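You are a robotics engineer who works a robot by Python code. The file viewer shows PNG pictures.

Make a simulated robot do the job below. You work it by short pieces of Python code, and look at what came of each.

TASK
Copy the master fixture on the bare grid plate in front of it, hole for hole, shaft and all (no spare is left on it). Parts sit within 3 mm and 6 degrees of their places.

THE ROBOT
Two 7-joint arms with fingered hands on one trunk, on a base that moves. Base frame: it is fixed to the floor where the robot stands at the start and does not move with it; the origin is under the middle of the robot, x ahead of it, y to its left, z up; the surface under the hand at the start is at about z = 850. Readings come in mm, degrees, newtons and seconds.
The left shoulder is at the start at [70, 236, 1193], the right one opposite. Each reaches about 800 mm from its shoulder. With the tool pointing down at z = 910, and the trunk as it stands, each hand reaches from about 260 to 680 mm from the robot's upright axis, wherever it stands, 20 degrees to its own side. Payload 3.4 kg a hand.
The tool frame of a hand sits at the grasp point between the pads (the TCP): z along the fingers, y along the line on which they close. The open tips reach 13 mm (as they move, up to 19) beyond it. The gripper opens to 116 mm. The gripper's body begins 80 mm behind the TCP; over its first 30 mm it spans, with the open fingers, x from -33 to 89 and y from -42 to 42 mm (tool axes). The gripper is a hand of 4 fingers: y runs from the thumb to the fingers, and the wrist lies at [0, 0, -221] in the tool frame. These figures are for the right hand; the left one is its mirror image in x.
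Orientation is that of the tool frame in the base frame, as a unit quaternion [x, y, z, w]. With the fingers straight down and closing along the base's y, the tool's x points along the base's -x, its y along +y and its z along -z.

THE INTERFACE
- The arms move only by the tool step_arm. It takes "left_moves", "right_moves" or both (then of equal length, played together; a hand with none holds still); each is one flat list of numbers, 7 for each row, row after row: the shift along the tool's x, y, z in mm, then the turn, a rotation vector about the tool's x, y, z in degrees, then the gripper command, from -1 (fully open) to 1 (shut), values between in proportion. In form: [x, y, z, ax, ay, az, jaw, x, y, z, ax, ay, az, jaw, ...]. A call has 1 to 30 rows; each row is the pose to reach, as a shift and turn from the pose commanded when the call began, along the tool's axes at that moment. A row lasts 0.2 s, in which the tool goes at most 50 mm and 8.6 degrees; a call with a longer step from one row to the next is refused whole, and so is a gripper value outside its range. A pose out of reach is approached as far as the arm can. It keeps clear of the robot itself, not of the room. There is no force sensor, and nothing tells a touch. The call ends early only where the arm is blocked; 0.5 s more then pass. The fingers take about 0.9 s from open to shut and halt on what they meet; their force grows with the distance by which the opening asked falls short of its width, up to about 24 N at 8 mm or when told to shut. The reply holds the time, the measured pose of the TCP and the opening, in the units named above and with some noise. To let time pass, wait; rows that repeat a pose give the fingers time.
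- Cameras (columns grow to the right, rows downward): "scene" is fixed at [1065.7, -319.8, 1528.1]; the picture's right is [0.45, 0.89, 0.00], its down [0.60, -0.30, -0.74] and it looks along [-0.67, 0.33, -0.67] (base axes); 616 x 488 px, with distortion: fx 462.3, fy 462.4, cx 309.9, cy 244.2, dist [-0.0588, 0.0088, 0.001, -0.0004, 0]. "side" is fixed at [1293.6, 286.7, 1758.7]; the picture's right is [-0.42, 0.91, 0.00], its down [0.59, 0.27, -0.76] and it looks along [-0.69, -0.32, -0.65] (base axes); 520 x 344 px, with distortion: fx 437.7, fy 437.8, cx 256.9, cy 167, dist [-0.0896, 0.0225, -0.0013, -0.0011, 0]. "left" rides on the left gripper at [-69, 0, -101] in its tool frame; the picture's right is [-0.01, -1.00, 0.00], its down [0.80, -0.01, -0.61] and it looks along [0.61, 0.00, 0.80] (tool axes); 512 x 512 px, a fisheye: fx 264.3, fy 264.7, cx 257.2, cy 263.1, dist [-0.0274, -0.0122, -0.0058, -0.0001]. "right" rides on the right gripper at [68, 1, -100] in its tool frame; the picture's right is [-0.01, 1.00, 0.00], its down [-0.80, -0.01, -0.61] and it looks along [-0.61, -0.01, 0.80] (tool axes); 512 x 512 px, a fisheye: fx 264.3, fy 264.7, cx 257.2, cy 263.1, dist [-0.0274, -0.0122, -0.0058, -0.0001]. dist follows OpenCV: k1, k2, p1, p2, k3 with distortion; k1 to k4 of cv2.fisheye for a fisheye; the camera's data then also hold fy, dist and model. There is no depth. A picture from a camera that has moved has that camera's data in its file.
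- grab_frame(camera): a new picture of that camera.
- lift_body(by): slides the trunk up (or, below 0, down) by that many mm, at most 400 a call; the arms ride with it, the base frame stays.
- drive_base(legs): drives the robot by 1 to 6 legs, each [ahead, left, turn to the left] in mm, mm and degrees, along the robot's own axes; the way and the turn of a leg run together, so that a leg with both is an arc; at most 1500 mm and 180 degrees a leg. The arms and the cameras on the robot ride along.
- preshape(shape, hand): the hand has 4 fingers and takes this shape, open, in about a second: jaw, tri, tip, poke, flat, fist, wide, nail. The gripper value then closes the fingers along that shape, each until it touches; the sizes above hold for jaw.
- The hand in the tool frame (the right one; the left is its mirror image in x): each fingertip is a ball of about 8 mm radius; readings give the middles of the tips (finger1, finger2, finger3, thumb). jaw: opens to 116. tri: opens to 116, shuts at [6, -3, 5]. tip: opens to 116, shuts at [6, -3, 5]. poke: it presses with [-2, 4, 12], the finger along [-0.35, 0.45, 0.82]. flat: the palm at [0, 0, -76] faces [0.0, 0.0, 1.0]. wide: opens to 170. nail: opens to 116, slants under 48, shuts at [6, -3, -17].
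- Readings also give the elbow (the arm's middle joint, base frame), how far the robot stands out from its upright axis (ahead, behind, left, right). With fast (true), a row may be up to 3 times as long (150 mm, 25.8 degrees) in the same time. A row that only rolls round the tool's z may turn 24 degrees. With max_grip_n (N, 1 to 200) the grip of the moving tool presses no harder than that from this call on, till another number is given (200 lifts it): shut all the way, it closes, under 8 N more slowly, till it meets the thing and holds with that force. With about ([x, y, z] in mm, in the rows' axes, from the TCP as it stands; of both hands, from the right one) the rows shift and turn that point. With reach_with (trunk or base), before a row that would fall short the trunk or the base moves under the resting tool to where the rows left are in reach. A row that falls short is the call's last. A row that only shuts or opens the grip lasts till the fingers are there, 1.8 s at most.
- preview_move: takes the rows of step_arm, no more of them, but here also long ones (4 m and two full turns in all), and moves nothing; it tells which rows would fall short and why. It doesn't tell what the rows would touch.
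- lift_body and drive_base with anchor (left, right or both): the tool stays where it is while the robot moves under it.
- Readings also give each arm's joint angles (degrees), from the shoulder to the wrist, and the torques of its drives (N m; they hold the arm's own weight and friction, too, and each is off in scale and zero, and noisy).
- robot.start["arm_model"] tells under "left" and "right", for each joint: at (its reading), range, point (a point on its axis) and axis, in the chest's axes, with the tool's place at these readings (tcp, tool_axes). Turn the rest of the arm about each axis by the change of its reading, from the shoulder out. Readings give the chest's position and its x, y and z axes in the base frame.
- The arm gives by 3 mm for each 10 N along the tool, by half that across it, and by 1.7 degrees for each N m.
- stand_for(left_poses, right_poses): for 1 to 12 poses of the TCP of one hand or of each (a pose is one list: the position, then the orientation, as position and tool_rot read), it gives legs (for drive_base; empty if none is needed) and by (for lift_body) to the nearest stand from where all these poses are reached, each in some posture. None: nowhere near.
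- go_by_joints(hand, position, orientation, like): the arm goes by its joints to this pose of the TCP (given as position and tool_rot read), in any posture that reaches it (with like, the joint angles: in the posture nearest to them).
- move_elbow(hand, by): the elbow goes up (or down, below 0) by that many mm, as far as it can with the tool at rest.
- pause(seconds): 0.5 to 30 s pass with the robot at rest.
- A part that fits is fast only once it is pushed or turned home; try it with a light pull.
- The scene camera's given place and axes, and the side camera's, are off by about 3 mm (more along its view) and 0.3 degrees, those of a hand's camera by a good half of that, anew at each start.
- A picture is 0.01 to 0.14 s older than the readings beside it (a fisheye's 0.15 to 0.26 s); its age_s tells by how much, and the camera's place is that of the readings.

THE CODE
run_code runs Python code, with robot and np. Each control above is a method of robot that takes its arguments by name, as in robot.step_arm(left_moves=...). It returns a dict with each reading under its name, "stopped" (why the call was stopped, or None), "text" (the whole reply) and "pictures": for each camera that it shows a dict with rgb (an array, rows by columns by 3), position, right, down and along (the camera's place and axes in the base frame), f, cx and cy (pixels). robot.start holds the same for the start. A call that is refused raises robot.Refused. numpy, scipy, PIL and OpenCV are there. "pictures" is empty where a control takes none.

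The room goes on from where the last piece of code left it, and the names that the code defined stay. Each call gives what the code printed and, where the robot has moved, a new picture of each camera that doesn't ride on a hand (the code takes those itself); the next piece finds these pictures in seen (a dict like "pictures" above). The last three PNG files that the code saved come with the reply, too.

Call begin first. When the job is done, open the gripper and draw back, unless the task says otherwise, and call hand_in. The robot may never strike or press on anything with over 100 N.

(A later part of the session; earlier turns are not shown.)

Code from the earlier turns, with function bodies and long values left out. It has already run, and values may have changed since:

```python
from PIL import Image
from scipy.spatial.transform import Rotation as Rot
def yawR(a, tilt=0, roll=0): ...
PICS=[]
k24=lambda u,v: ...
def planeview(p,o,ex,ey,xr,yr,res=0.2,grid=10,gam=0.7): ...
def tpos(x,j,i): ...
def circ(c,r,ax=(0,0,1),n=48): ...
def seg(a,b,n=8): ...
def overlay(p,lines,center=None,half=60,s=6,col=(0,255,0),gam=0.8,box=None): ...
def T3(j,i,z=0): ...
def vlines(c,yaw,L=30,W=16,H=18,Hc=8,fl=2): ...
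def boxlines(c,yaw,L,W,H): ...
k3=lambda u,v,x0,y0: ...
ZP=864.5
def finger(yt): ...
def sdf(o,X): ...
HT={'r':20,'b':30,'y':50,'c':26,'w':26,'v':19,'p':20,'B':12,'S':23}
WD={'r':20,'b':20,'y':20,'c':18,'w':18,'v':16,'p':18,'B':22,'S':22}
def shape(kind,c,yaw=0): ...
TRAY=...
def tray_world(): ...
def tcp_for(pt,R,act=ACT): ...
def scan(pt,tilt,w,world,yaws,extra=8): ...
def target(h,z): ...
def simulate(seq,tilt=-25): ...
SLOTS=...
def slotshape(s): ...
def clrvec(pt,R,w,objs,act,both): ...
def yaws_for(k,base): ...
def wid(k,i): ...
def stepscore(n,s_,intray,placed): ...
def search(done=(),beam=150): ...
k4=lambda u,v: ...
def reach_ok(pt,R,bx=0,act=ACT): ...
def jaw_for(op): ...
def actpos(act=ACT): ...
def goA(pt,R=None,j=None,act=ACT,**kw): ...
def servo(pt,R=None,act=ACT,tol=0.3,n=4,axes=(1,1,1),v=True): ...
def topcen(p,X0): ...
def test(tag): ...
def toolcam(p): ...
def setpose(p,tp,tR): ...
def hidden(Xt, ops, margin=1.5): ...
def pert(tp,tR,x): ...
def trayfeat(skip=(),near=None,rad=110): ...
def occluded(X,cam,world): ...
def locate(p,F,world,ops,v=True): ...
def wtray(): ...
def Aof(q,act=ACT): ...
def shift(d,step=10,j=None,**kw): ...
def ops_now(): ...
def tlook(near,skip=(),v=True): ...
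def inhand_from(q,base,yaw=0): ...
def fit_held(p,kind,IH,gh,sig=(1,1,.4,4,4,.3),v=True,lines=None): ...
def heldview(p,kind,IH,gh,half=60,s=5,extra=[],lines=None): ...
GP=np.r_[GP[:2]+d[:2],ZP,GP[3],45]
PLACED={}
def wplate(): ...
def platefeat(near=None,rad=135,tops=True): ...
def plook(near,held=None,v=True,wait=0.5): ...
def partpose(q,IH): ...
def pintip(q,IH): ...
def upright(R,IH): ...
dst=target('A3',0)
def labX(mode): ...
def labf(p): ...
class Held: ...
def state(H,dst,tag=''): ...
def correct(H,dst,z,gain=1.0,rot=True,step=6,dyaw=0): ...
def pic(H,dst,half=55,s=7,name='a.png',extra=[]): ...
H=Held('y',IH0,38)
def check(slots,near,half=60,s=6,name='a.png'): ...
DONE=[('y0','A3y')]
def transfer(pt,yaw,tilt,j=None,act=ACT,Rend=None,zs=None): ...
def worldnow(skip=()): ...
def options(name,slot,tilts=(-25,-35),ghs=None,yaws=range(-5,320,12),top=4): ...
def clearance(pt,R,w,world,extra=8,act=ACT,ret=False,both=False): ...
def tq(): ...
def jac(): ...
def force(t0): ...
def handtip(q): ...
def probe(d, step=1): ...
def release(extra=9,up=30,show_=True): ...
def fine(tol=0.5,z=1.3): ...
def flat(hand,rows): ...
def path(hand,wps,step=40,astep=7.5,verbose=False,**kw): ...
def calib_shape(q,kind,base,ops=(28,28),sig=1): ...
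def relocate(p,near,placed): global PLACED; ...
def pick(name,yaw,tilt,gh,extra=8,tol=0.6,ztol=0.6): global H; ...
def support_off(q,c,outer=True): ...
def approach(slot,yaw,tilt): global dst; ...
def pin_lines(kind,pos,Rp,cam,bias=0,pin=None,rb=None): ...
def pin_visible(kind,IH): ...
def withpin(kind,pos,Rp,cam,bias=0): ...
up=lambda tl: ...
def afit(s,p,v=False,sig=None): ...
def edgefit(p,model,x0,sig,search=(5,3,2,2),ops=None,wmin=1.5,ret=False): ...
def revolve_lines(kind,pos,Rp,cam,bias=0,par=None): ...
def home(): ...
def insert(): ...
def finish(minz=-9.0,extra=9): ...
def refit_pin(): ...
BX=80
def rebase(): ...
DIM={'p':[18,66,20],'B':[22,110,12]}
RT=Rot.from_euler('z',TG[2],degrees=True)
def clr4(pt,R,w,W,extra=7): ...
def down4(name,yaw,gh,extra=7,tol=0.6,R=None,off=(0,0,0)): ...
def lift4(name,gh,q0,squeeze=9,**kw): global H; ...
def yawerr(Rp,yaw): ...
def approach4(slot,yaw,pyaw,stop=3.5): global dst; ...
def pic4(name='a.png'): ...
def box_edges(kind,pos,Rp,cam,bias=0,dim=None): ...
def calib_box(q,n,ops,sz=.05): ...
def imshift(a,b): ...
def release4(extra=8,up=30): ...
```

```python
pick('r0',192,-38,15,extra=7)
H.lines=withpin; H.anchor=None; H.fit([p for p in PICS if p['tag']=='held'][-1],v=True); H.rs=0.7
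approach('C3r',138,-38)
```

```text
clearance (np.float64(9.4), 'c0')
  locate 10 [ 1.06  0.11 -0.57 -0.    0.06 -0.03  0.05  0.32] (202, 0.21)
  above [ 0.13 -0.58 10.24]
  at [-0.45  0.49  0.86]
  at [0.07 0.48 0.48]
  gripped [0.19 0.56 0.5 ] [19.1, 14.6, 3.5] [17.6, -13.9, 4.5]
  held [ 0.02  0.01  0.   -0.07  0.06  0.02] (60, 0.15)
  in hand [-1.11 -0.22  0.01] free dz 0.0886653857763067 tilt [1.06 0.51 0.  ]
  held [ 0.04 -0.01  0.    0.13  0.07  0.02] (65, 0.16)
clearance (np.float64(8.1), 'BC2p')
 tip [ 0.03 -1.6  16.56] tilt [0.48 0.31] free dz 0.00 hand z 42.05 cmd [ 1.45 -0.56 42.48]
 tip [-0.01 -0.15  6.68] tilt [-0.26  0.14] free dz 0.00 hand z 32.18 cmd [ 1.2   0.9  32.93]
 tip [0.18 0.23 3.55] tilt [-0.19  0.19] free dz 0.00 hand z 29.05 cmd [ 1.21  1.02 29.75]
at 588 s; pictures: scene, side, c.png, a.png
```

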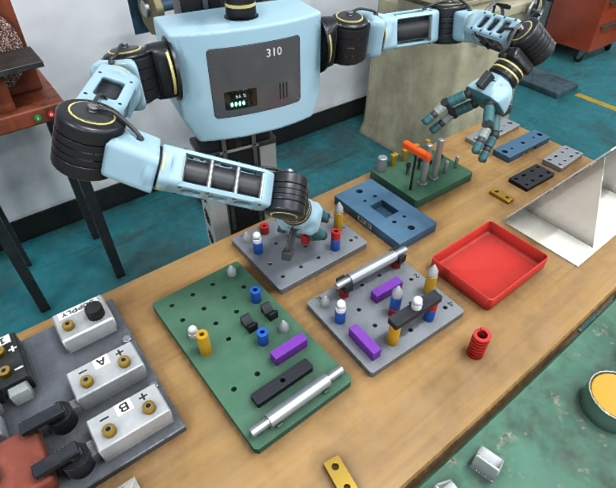

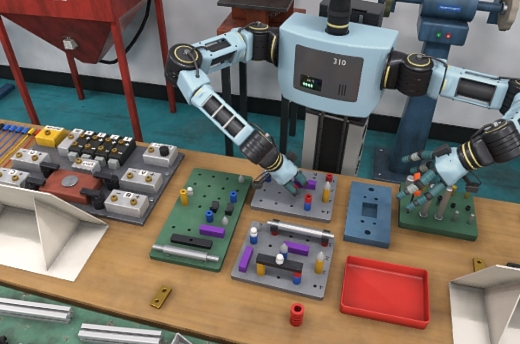

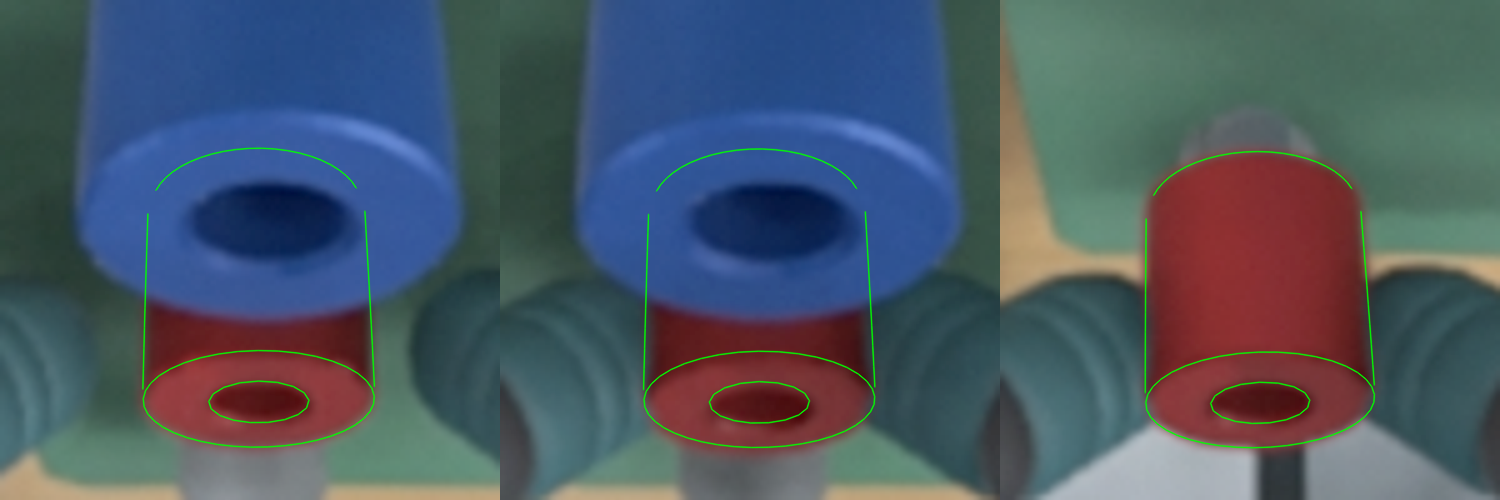

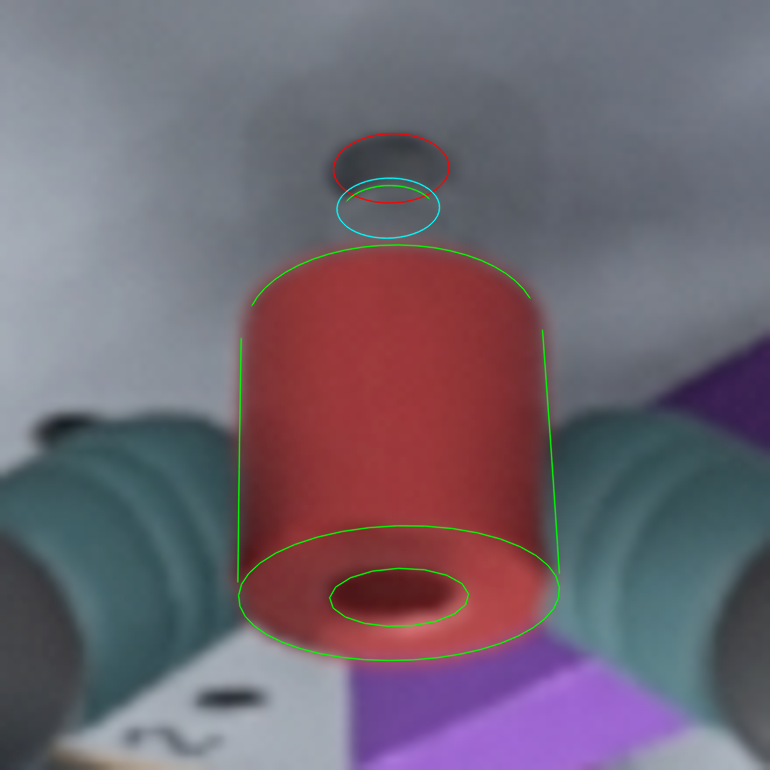

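```python
finish(extra=7)
options('b3','C3b',ghs=[23],tilts=(-25,))
```

```text
tip [-0.04  0.47  1.11] tilt [-0.16  0.36] free dz 0.00 hand z 26.61 cmd [ 1.09  0.86 27.5 ]
  depth [ 0.16  1.   -0.96] force [-0.11  0.17 -0.16] shift in hand px [0.25 0.  ]
  depth [ 0.45  0.88 -2.49] force [-0.86 -0.09 -0.4 ] shift in hand px [0.25 0.25]
  depth [-0.11  0.46 -7.25] force [-0.47  0.54 -1.64] shift in hand px [0.5 0. ]
  depth [ 0.44  1.26 -9.78] force [-1.79 -0.27  0.54] shift in hand px [2.   0.75]
  depth [  0.36   1.   -10.64] force [-2.22 -0.38  2.61] shift in hand px [2.  1.5]
  depth [  0.14   0.95 -11.12] force [-2.4  -0.19  3.42] shift in hand px [1.75 2.  ]
  locate 9 [ 0.27 -1.81  1.29  0.02  0.03 -0.    0.    0.05] (119, 0.2)
  held [-0.28  0.45 -0.33  0.15  0.28  0.05] (99, 0.29)
seat [-0.33  0.48 -0.33]
b3 C3b -25 23 pick 163:12 223:10 175:9 43:9 31:9 235:8 151:8 19:7 187:7 55:7
b3 C3b -25 23 put  211:27 199:26 223:24 235:21 187:20 247:19 127:18 259:18 139:18 115:16
at 601 s; pictures: scene, side, a.png, b.png
```

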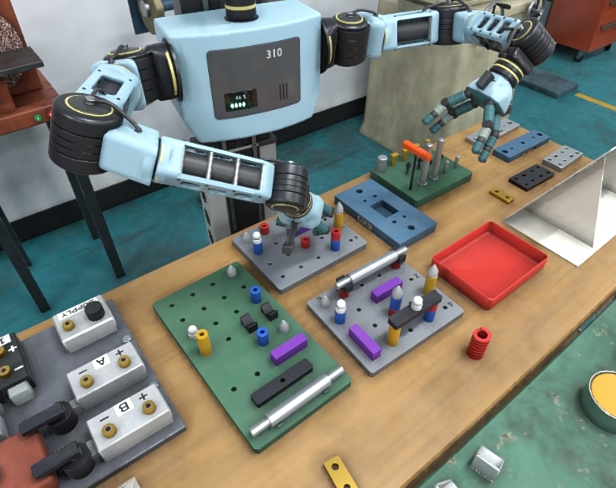

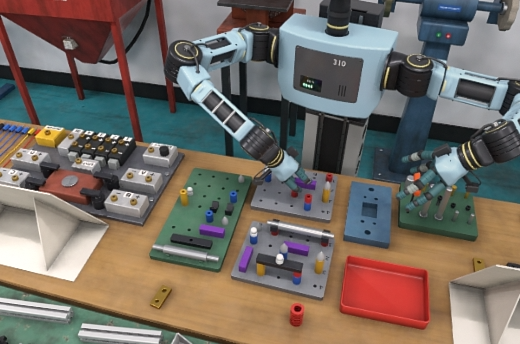

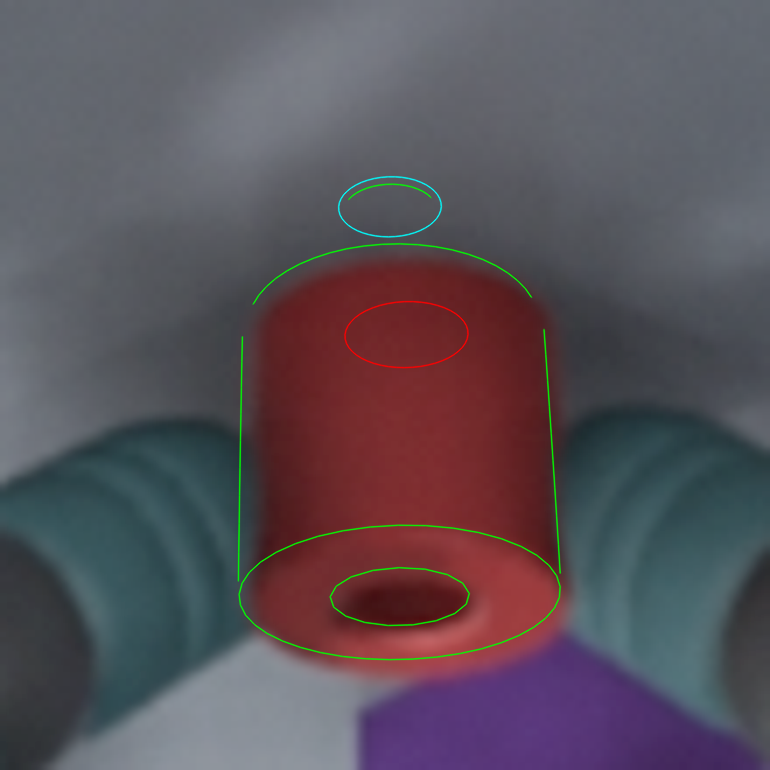

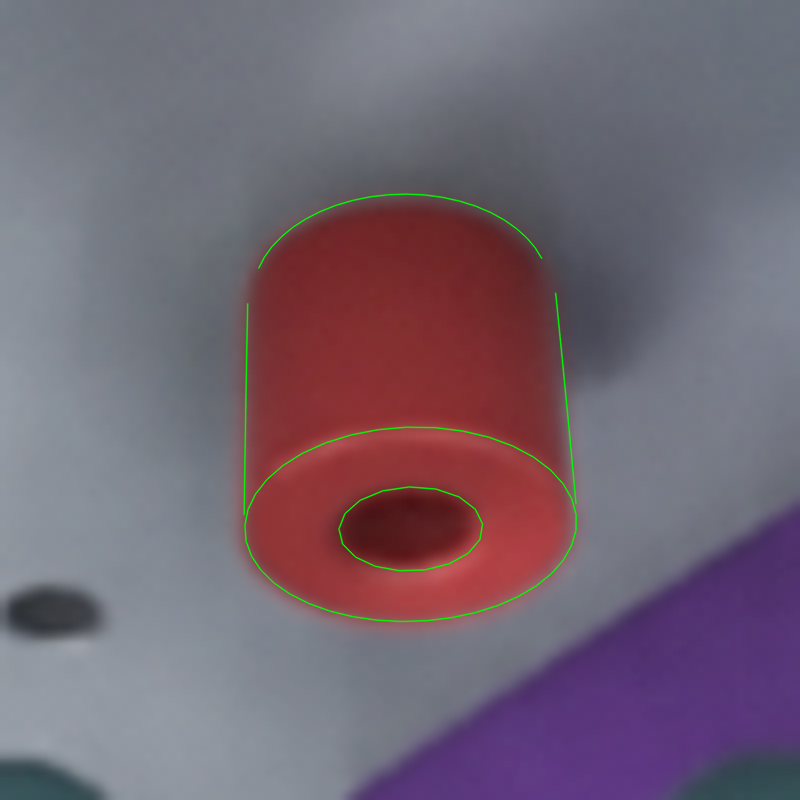

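```python
pick('b3',38,-27,22.5)
approach('C3b',130,-27)
```

```text
clearance (np.float64(9.5), 'p0')
  locate 9 [-0.7   0.23 -0.16 -0.02 -0.    0.01 -0.16  0.39] (105, 0.26)
  above [ 1.45 -0.24 13.69]
  at [ 1.35 -0.67  1.78]
  at [ 0.16 -0.14  0.32]
  gripped [ 0.36 -0.12  0.72] [19.3, 14.9, 4.9] [18.5, -14.9, 4.5]
  held [-0.02  0.04  0.   -0.08 -0.   -0.04] (81, 0.23)
  in hand [-0.61 -1.53 -0.04] free dz 0.037401154657629394 tilt [ 1.54  0.1  -0.  ]
clearance (np.float64(18.2), 'BC2p')
 tip [ 1.01  1.42 17.16] tilt [-0.37 -0.62] free dz 0.00 hand z 50.40 cmd [-1.46  0.93 50.22]
  support off [ 0.24 -0.06  0.18] (53, 0.19)
 tip [ 0.6  -2.34  7.03] tilt [-0.51  0.21] free dz 0.00 hand z 40.26 cmd [-2.25 -0.12 40.06]
 tip [ 0.28 -1.26  2.9 ] tilt [-0.51  0.24] free dz 0.00 hand z 36.13 cmd [-2.73  1.74 36.52]
at 622 s; pictures: scene, side, c.png, a.png
```

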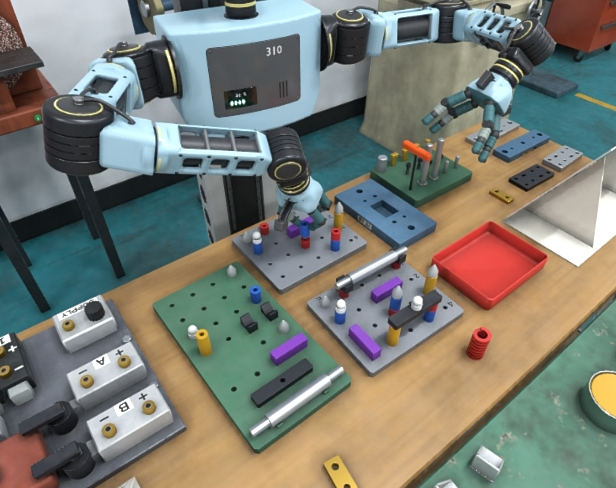

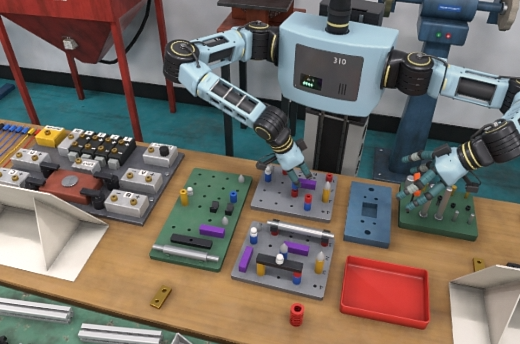

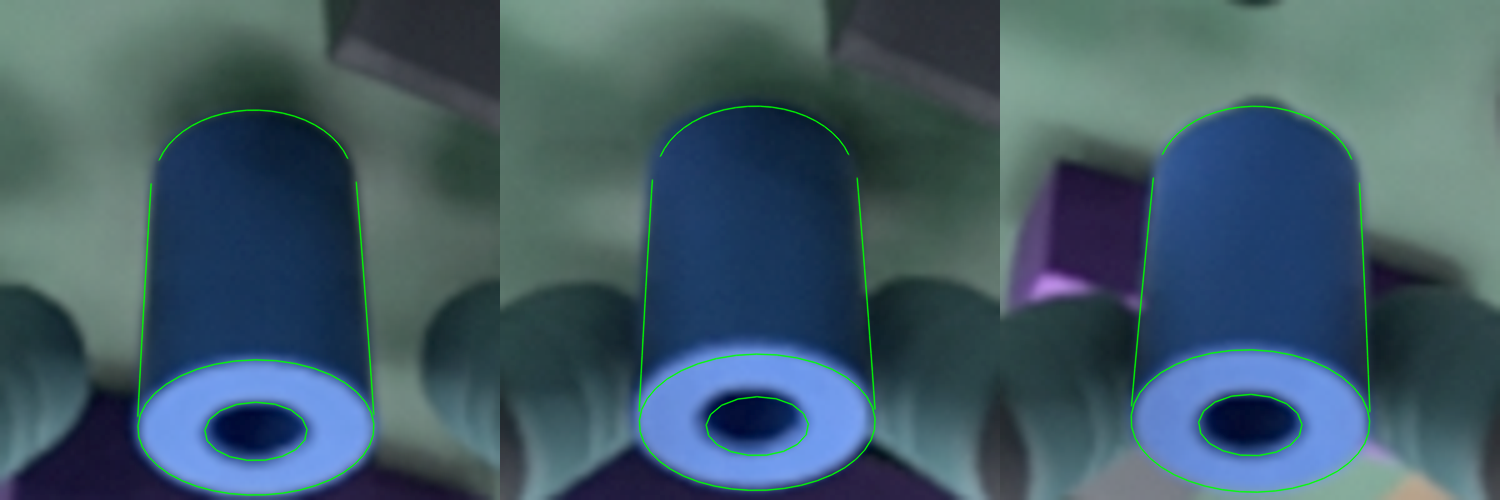

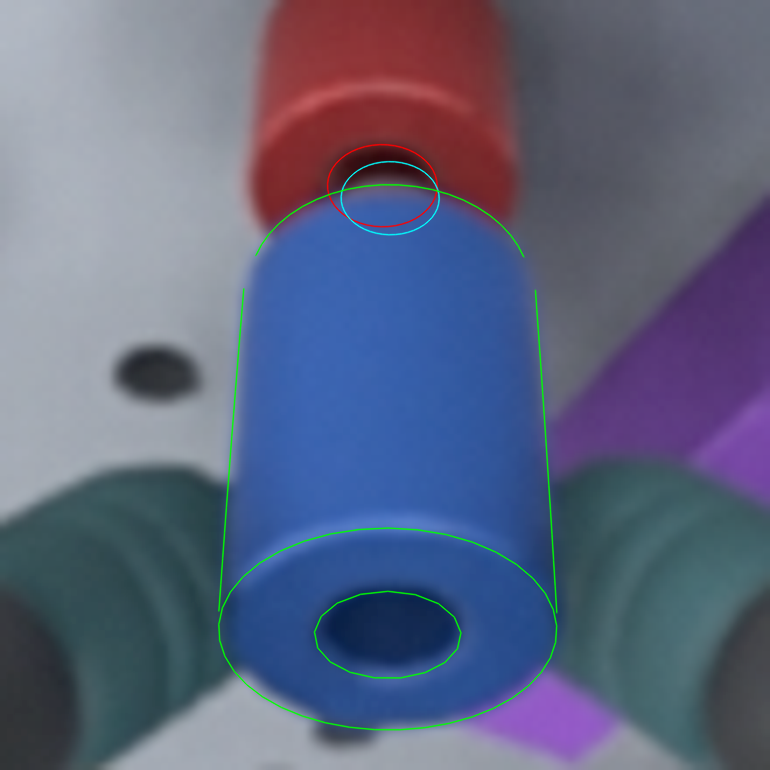

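```python
print('anchor tip',pintip(H.q,H.anchor)-dst,'last',H.tip)
H.rs=0.1; state(H,dst); pic(H,dst,name='c.png'); finish()
```

```text
anchor tip [-1.25 -0.12  2.91] last [ 0.28 -1.26  2.9 ]
 tip [-0.02 -1.32  2.9 ] tilt [0.38 0.45] free dz 0.00 hand z 36.13 cmd [-2.73  1.74 36.52]
 tip [0.09 0.14 1.43] tilt [0.39 0.44] free dz 0.00 hand z 34.66 cmd [-2.71  2.67 34.93]
  depth [ 0.31 -0.01 -1.61] force [ 0.01 -0.21  0.04] shift in hand px [0.25 0.25]
  depth [ 0.16 -0.46 -4.53] force [ 0.25 -0.16 -0.04] shift in hand px [0.25 0.25]
  depth [-0.18 -0.14 -7.79] force [ 0.15 -0.14 -0.02] shift in hand px [0.25 0.5 ]
  depth [ 0.22 -0.87 -9.81] force [-0.22 -0.3   3.35] shift in hand px [-0.25  1.  ]
  depth [  0.14  -0.44 -10.25] force [-0.69 -0.16  5.8 ] shift in hand px [-0.75  1.  ]
  locate 10 [ 0.22 -0.17  0.43 -0.01  0.    0.04  0.    0.03] (119, 0.19)
  held [-0.29  0.22 -0.69  0.22  0.51  0.11] (109, 0.24)
seat [-0.42  0.28 -0.69]
at 636 s; pictures: scene, side, c.png, a.png, b.png
```

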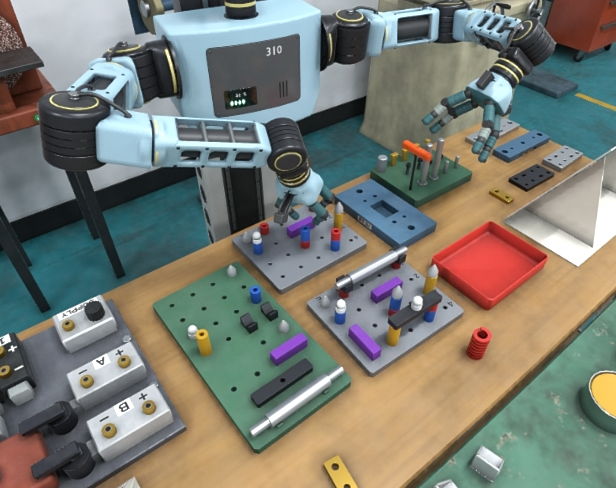

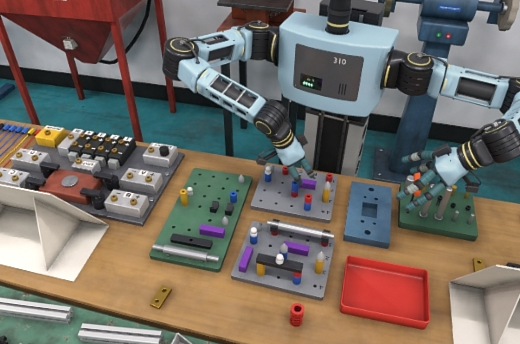

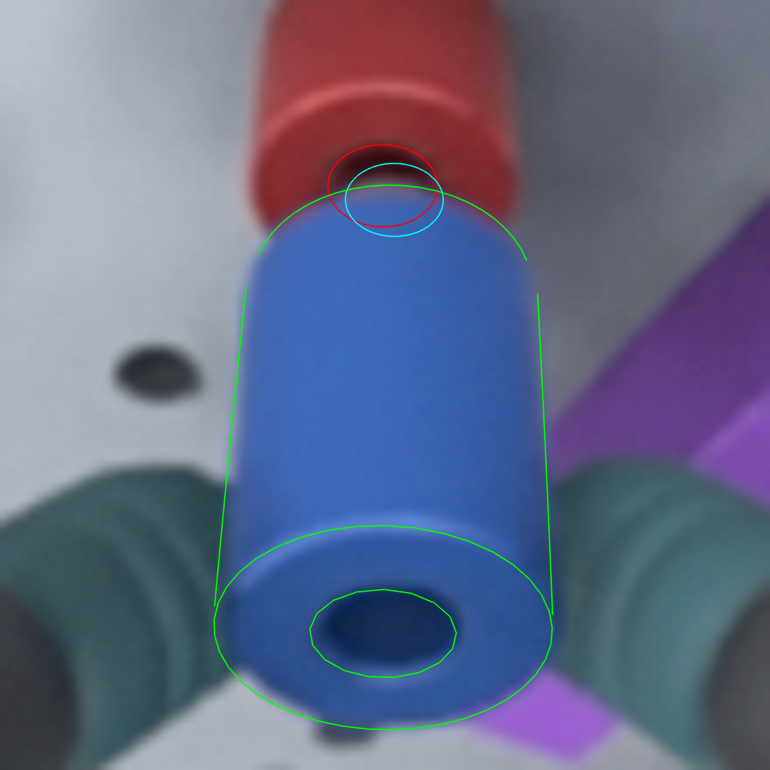

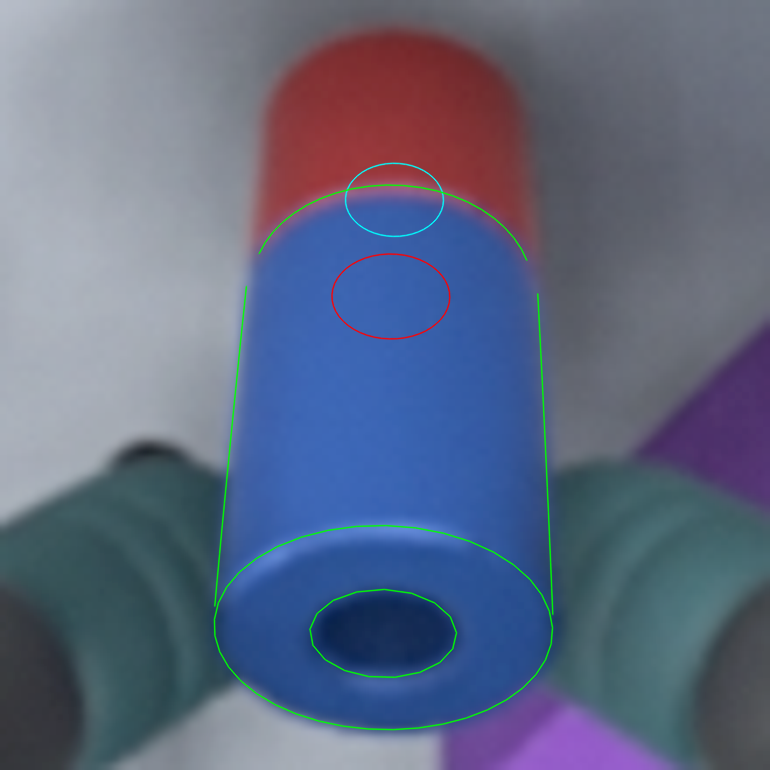

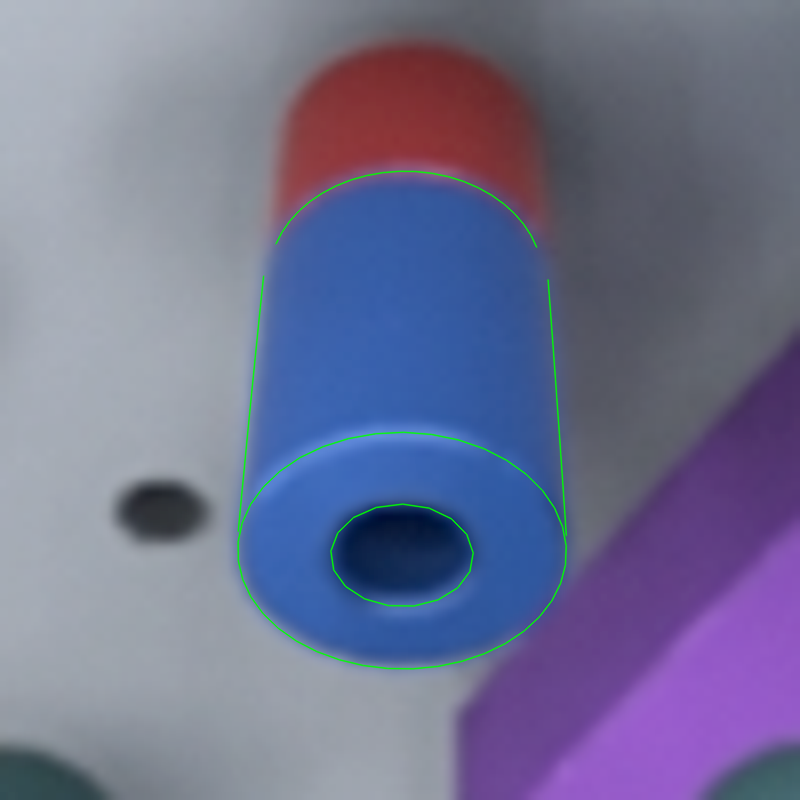

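```python
print(clr4(T3(*TRAY['p0'])+[0,0,15],yawR(101.7),18,worldnow(['p0','B0'])))
q0=down4('p0',101.7,15,extra=7,off=RT.apply([0,0,0]))
```

```text
(np.float64(5.7), 'c3')
clearance (np.float64(3.0), 'B0')
  above [ 1.01  0.32 16.16] [[19.5, 21.0, 5.4], [-18.9, 19.8, 4.8], [-19.7, -20.5, 5.6], [19.1, -20.2, 4.9]]
  at [0.2  1.03 0.98]
  at [0.5  0.19 0.48]
  held [ 0.15  0.47  0.01  0.14  0.02  0.02 -0.07] (96, 0.34)
  part in tool [-0.38  0.39 20.48]
at 644 s; pictures: scene, side, a.png
```

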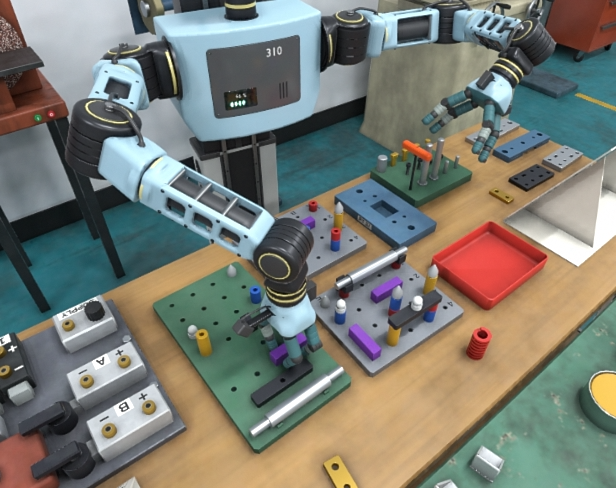

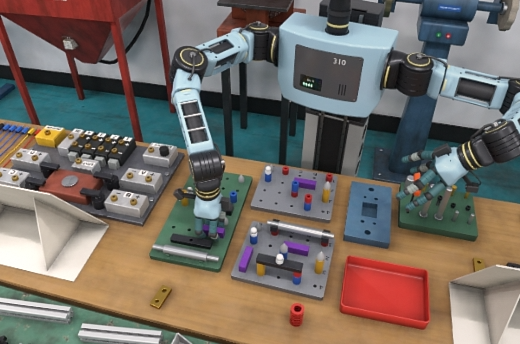

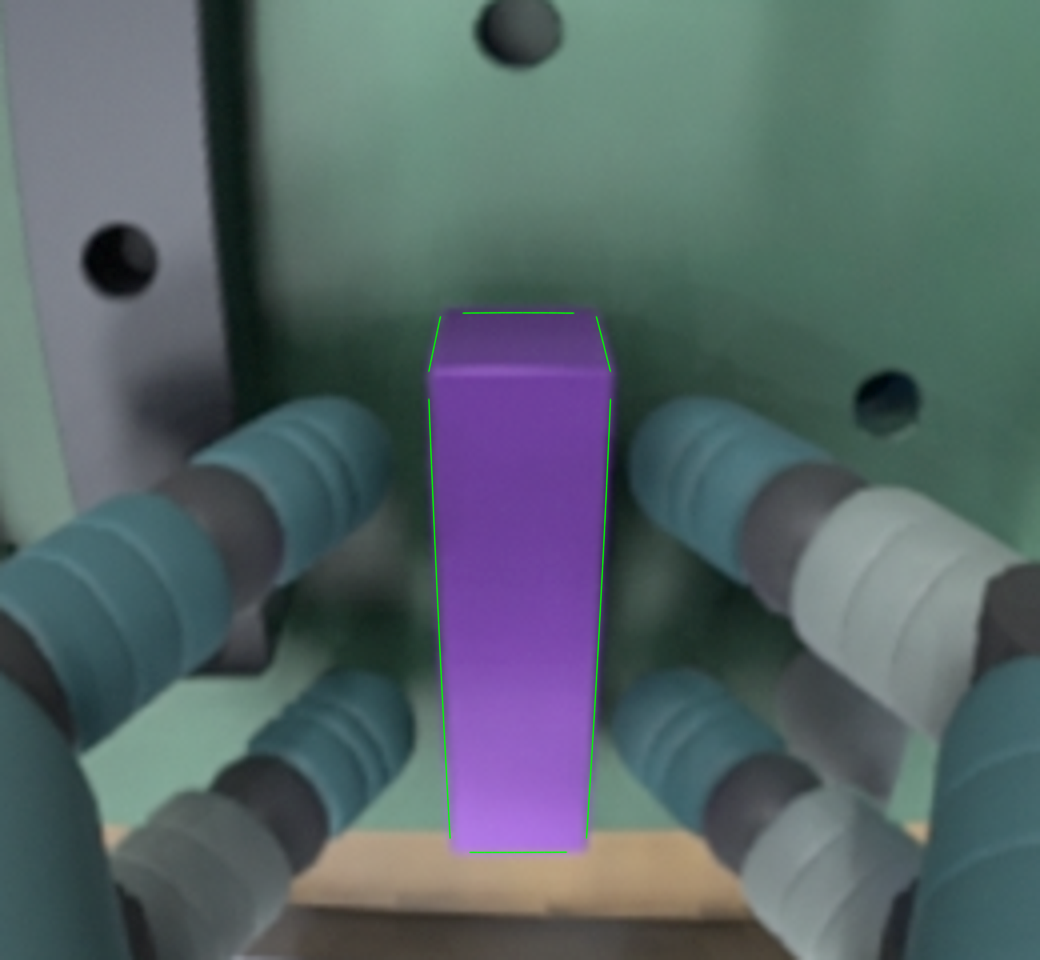

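```python
x=calib_box(q0,'p0',(25,25)); DIM['p']=[17.7,66.1,22]
lift4('p0',15,q0)
ref=[p for p in PICS if p['tag']=='held'][-1]; ih=H.IH0
for i in range(3): ih=fit_held(ref,'p',ih,15,sig=(2,2,2,.2,1.5,.05,1),lines=box_edges,v=i==2)
print('shift',H.IH0[1].inv().apply(ih[0]-H.IH0[0]),np.degrees((H.IH0[1].inv()*ih[1]).as_rotvec())); H.IH=H.anchor=ih
approach4('E34p',190.5,GP[3]+90)
```

```text
p0 [17.75 65.9  22.    0.12  0.23 -0.01] (95, 0.16)
  gripped [ 0.31  0.09 14.95] [[19.1, 13.2, 3.8], [-19.0, 13.9, 3.1], [-18.9, -14.6, 3.4], [19.0, -14.4, 3.1]]
  force [-1.4  -0.03 -1.36]
  held [-0.02 -0.09  0.    0.28  0.14  0.11 -0.01] (74, 0.27)
  in hand [0.04 0.33 0.  ] free dz 0.3894975191671541 turn [0.66 0.85 0.25] [[19.1, 13.2, 3.8], [-19.0, 13.9, 3.1], [-18.9, -14.6, 3.4], [19.0, -14.4, 3.1]]
  held [-0.01  0.   -0.   -0.01  0.12  0.   -0.01] (78, 0.28)
shift [-0.09 -0.01  0.8 ] [-0.02  0.69  0.26]
clearance (np.float64(26.6), 'C3b')
 tip [-0.23  1.37 15.69] tilt [-0.06 -0.12] free dz 0.00 hand z 39.79 cmd [18.61  3.72 41.09]
   yaw err 0.5023789139074353
 tip [-0.59  0.04  7.01] tilt [ 0.09 -0.15] free dz 0.00 hand z 31.07 cmd [18.9   2.23 32.37]
   yaw err 0.08040179065442032
 tip [0.01 0.14 4.53] tilt [ 0.09 -0.13] free dz 0.00 hand z 28.59 cmd [19.34  2.24 28.89]
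   yaw err -0.0561075050070059
at 657 s; pictures: scene, side, c.png, a.png
```

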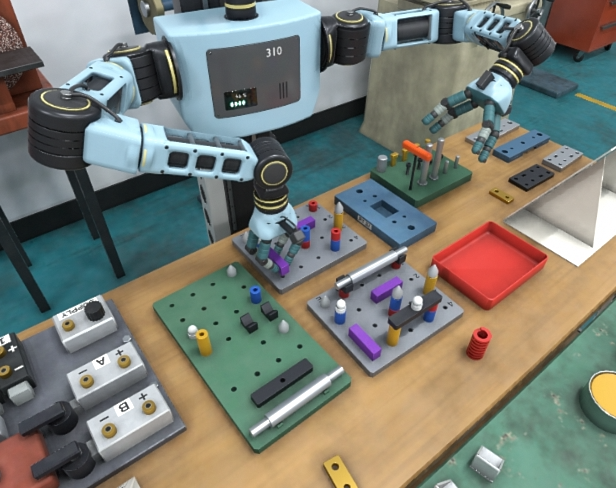

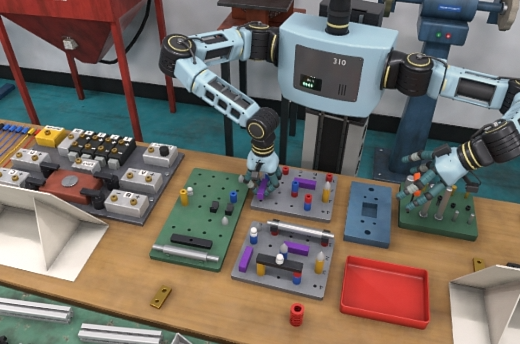

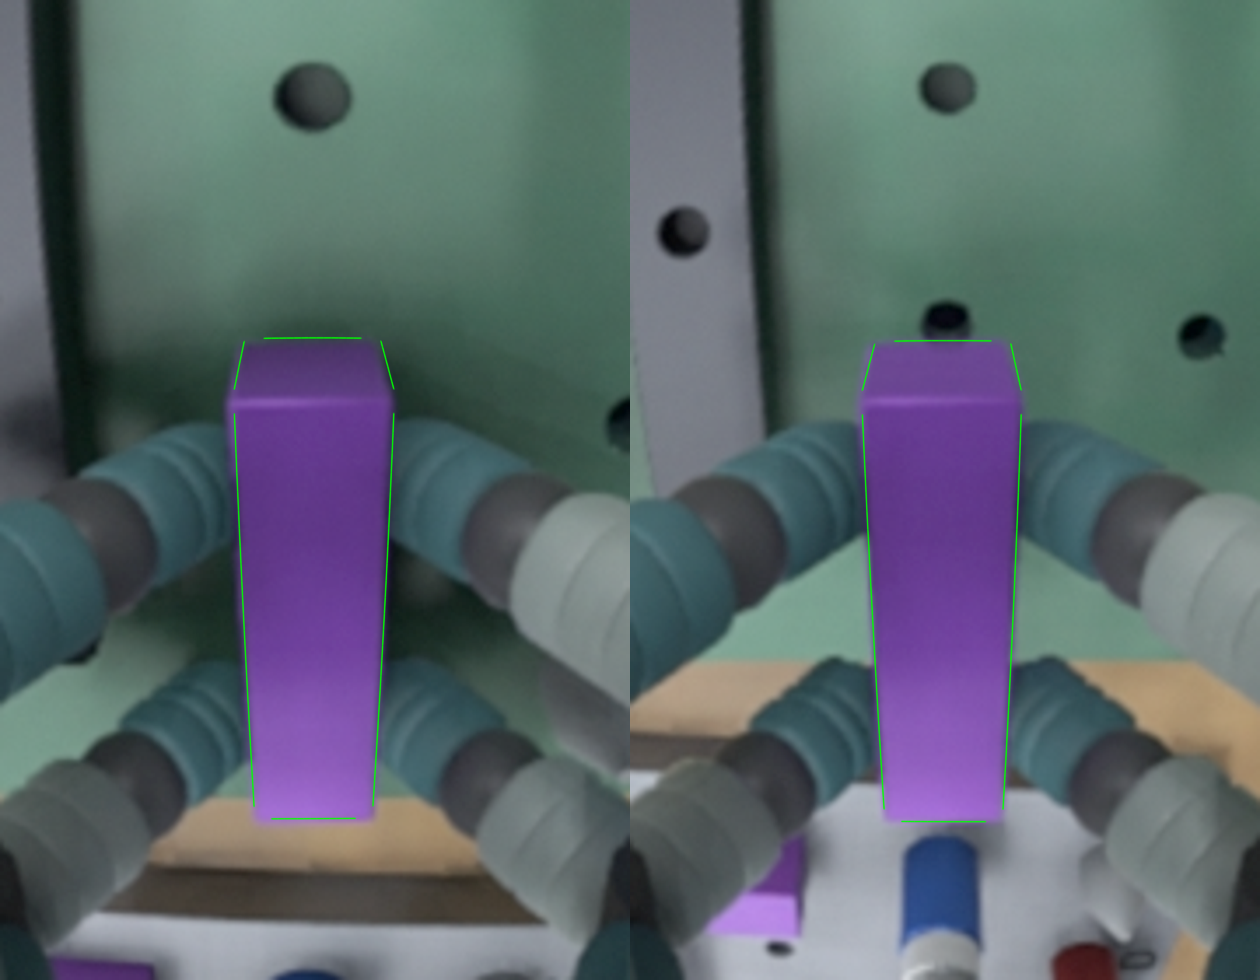

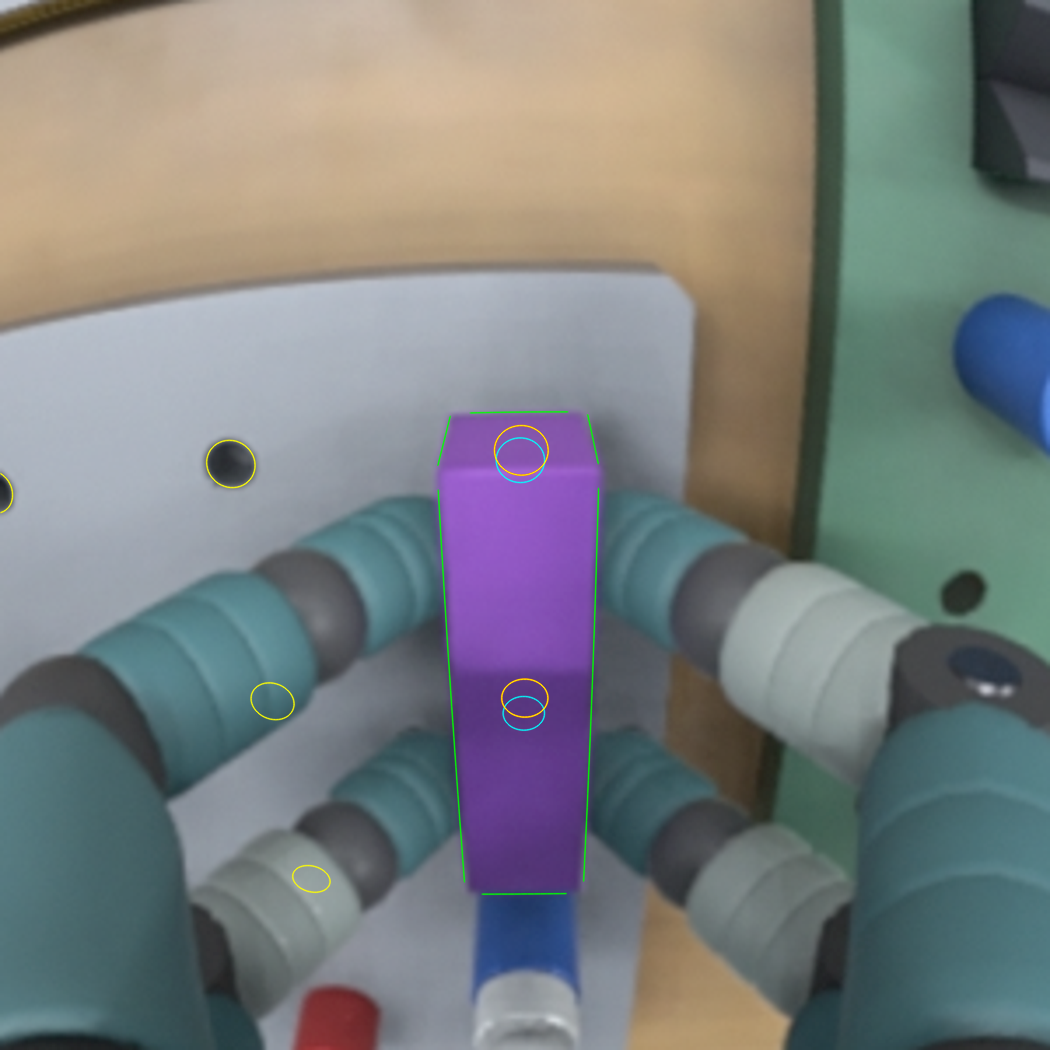

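```python
fine(z=1.8); print(yawerr(H.Rp,H.pyaw)); ok=insert(); print(ok); pic4()
if ok and handtip(H.q)[2]<-9: release4()
```

```text
tip [0.88 0.12 2.03] tilt [ 0.12 -0.11] free dz 0.00 hand z 26.10 cmd [19.33  2.15 26.16]
 tip [ 0.01 -0.18  1.18] tilt [ 0.13 -0.12] free dz 0.00 hand z 25.24 cmd [18.8   2.07 25.93]
-0.38921246609761795
  depth [ 0.2   0.13 -0.85] force [-0.37 -0.13  0.91] shift in hand px [-0.5  0. ]
  depth [-0.02 -0.5  -3.72] force [ 0.42  0.08 -0.83] shift in hand px [-1.25  0.  ]
  depth [-0.04 -0.68 -6.48] force [-0.3   1.37  0.47] shift in hand px [-0.75  0.  ]
  depth [-0.04 -0.75 -9.75] force [-1.1   0.94  2.76] shift in hand px [-0.5  0. ]
  depth [ -0.03  -0.5  -10.29] force [-1.67  0.18  5.27] shift in hand px [-1.25  0.25]
True
  locate 4 [-0.06  0.22  1.07  0.01  0.    0.    0.    0.06] (34, 0.14)
  held [ 0.03  0.32 -1.27 -0.02 -0.01 -0.03 -0.1 ] (96, 0.24)
seat [-0.32 -0.03 -1.27]
at 669 s; pictures: scene, side, a.png, b.png
```

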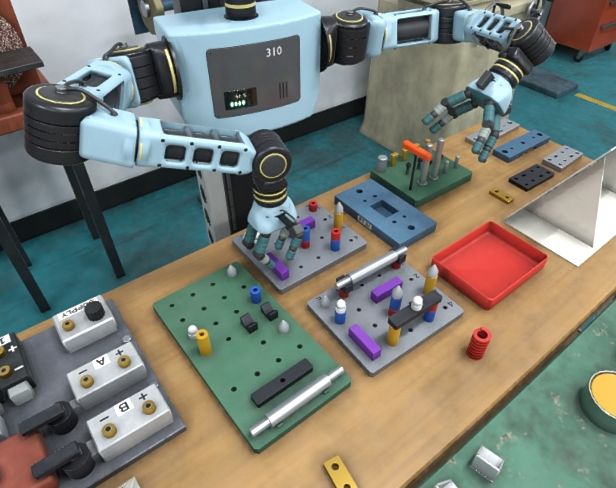

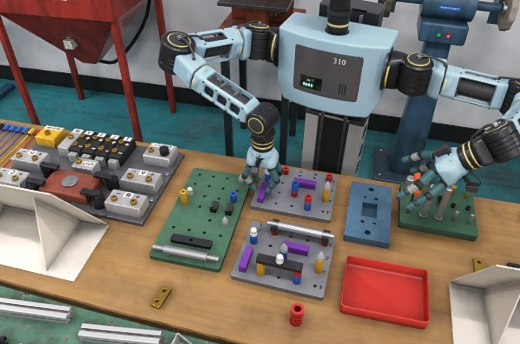

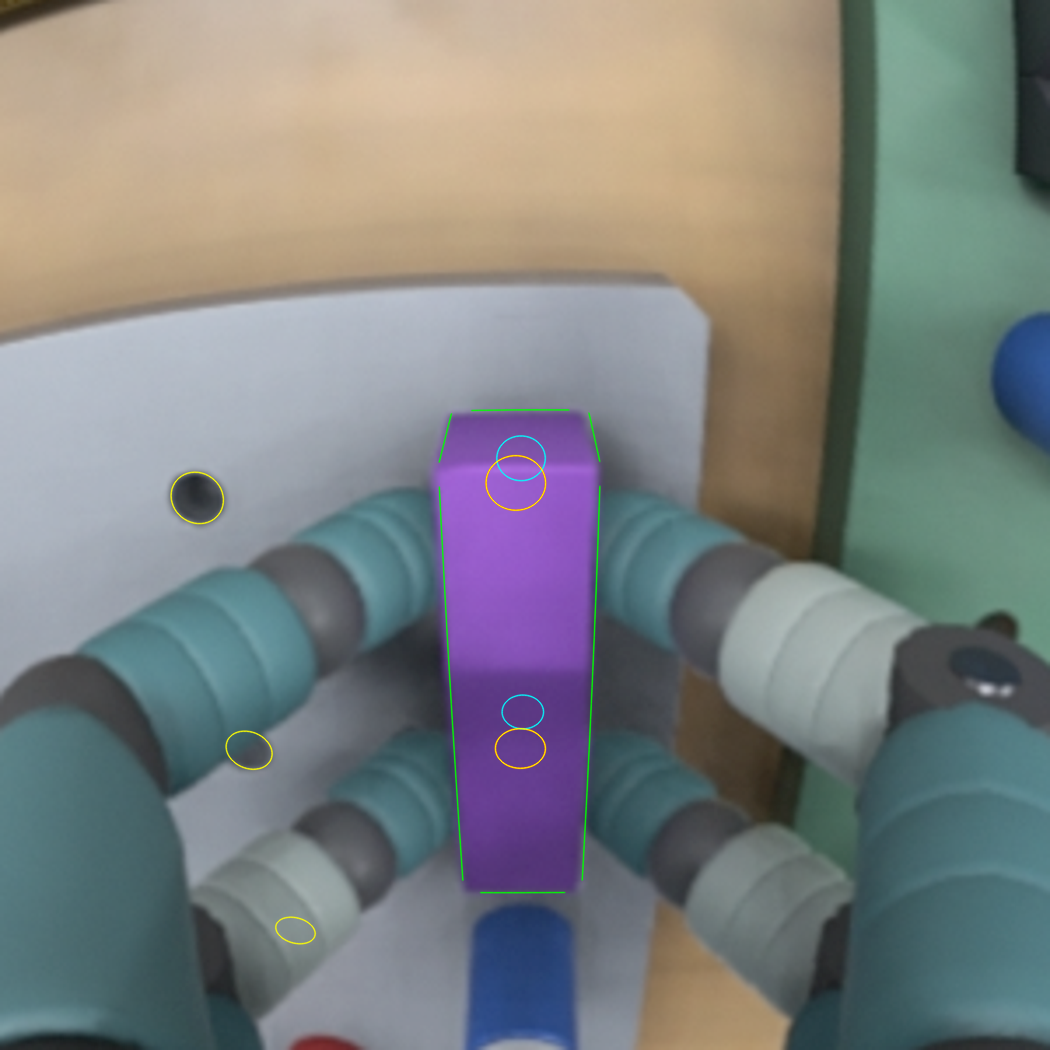

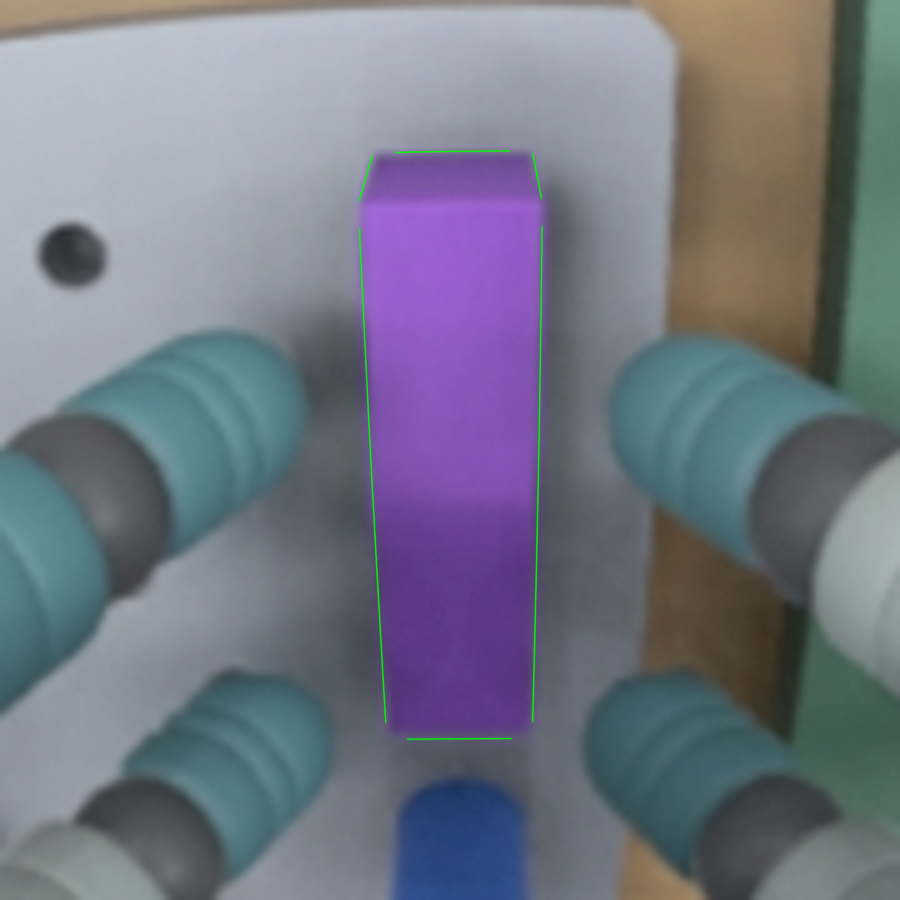

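```python
_pf=platefeat
def platefeat(near=None,rad=150,tops=True):
    F=_pf(near,rad)
    for s_ in PLACED:
        k,hh,z,_=SLOTS[s_]
        if k in 'rby' and not any(s_ in SLOTS[o][3] for o in PLACED):
            c=np.r_[PLACED[s_][:2],ZP+z+HT[k]-.15]
            if near is None or 5<np.hypot(*(c-near)[:2])<rad: F+=[(c,9.8),(c,4.2)]
    return F
options('y1','D4y',tilts=(-25,),ghs=[38]); options('c3','C3c',ghs=[11.8],tilts=(-27,))
for n in('v0','v1'):
    for tl in(-20,-30):
        print(n,tl,[(y,)+clearance(T3(*TRAY[n])+[0,0,12],yawR(y,tl),16 if i%2==0 else 30,worldnow([n])) for i,y in enumerate((11.7,101.7,191.7,281.7))])
for s_,hh in(('A1v','A1'),('D1v','D1')):
    for tl in(-20,-30):
        print(s_,tl,[(y,)+clearance(target(hh,32),yawR(y,tl),16 if i%2==0 else 30,worldnow([hh+'r'])) for i,y in enumerate((10.5,100.5,190.5,280.5))])
```

```text
y1 D4y -25 38 pick 7:32 19:31 -5:29 31:28 43:24 55:21 187:20 199:20 235:20 175:20
y1 D4y -25 38 put  295:24 307:22 283:20 319:19 67:18 79:16 223:15 271:14 235:14 211:14
c3 C3c -27 11.8 pick 19:17 31:12 7:12 -5:8 43:7 139:4 55:2 235:2 223:2 211:2
c3 C3c -27 11.8 put  235:37 223:36 211:36 247:36 199:34 259:33 271:31 283:31 187:30 115:29
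v0 -20 [(11.7, np.float64(-2.0), 'c3'), (101.7, np.float64(-8.0), 'b0'), (191.7, np.float64(-7.5), 'b0'), (281.7, np.float64(-8.0), 'b0')]
v0 -30 [(11.7, np.float64(1.1), 'v1'), (101.7, np.float64(-6.4), 'b0'), (191.7, np.float64(-5.0), 'b0'), (281.7, np.float64(-6.4), 'b0')]
v1 -20 [(11.7, np.float64(1.5), 'v0'), (101.7, np.float64(-2.3), 'v0'), (191.7, np.float64(1.5), 'v0'), (281.7, np.float64(16.9), 'b0')]
v1 -30 [(11.7, np.float64(1.1), 'v0'), (101.7, np.float64(1.8), 'y1'), (191.7, np.float64(1.1), 'v0'), (281.7, np.float64(11.3), 'b0')]
A1v -20 [(10.5, np.float64(18.9), 'BC2p'), (100.5, np.float64(27.4), 'A3c'), (190.5, np.float64(12.2), 'A3c'), (280.5, np.float64(16.4), 'BC2p')]
A1v -30 [(10.5, np.float64(24.3), 'BC2p'), (100.5, np.float64(26.6), 'BC2p'), (190.5, np.float64(-0.8), 'A3c'), (280.5, np.float64(22.1), 'BC2p')]
D1v -20 [(10.5, np.float64(5.7), 'E2w'), (100.5, np.float64(16.4), 'BC2p'), (190.5, np.float64(13.6), 'E1c'), (280.5, np.float64(1.1), 'E2w')]
D1v -30 [(10.5, np.float64(9.5), 'E2w'), (100.5, np.float64(12.0), 'E2w'), (190.5, np.float64(12.2), 'E2w'), (280.5, np.float64(4.3), 'E2w')]
at 669 s; pictures: none, as the robot has not moved
```

```python
pick('y1',190,-25,36)
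approach('D4y',72,-25)
```

```text
clearance (np.float64(18.5), 'w1')
  locate 8 [ 1.14 -0.17  0.57 -0.01 -0.03  0.    0.07  0.28] (135, 0.18)
  above [ 0.19 -1.64 20.42]
  at [-0.6   0.18  0.86]
  at [0.13 0.05 0.27]
  gripped [0.16 0.37 0.53] [19.5, 18.1, 4.4] [17.9, -13.9, 5.0]
  held [-0.01  0.   -0.   -0.06  0.16  0.2 ] (106, 0.21)
  in hand [ 0.44 -1.56 -0.01] free dz -0.41251739599142667 tilt [-0.02  1.38  0.  ]
clearance (np.float64(18.7), 'C3b')
 tip [-1.82  0.89 16.03] tilt [ 0.36 -0.51] free dz 0.00 hand z 62.56 cmd [ 1.84 -0.66 63.54]
 tip [-0.01  0.47  6.92] tilt [-0.15 -0.1 ] free dz 0.00 hand z 53.48 cmd [ 3.37 -1.14 54.53]
 tip [ 0.18 -0.32  4.25] tilt [-0.06 -0.03] free dz 0.00 hand z 50.80 cmd [ 3.38 -1.52 51.1 ]
at 689 s; pictures: scene, side, c.png, a.png
```

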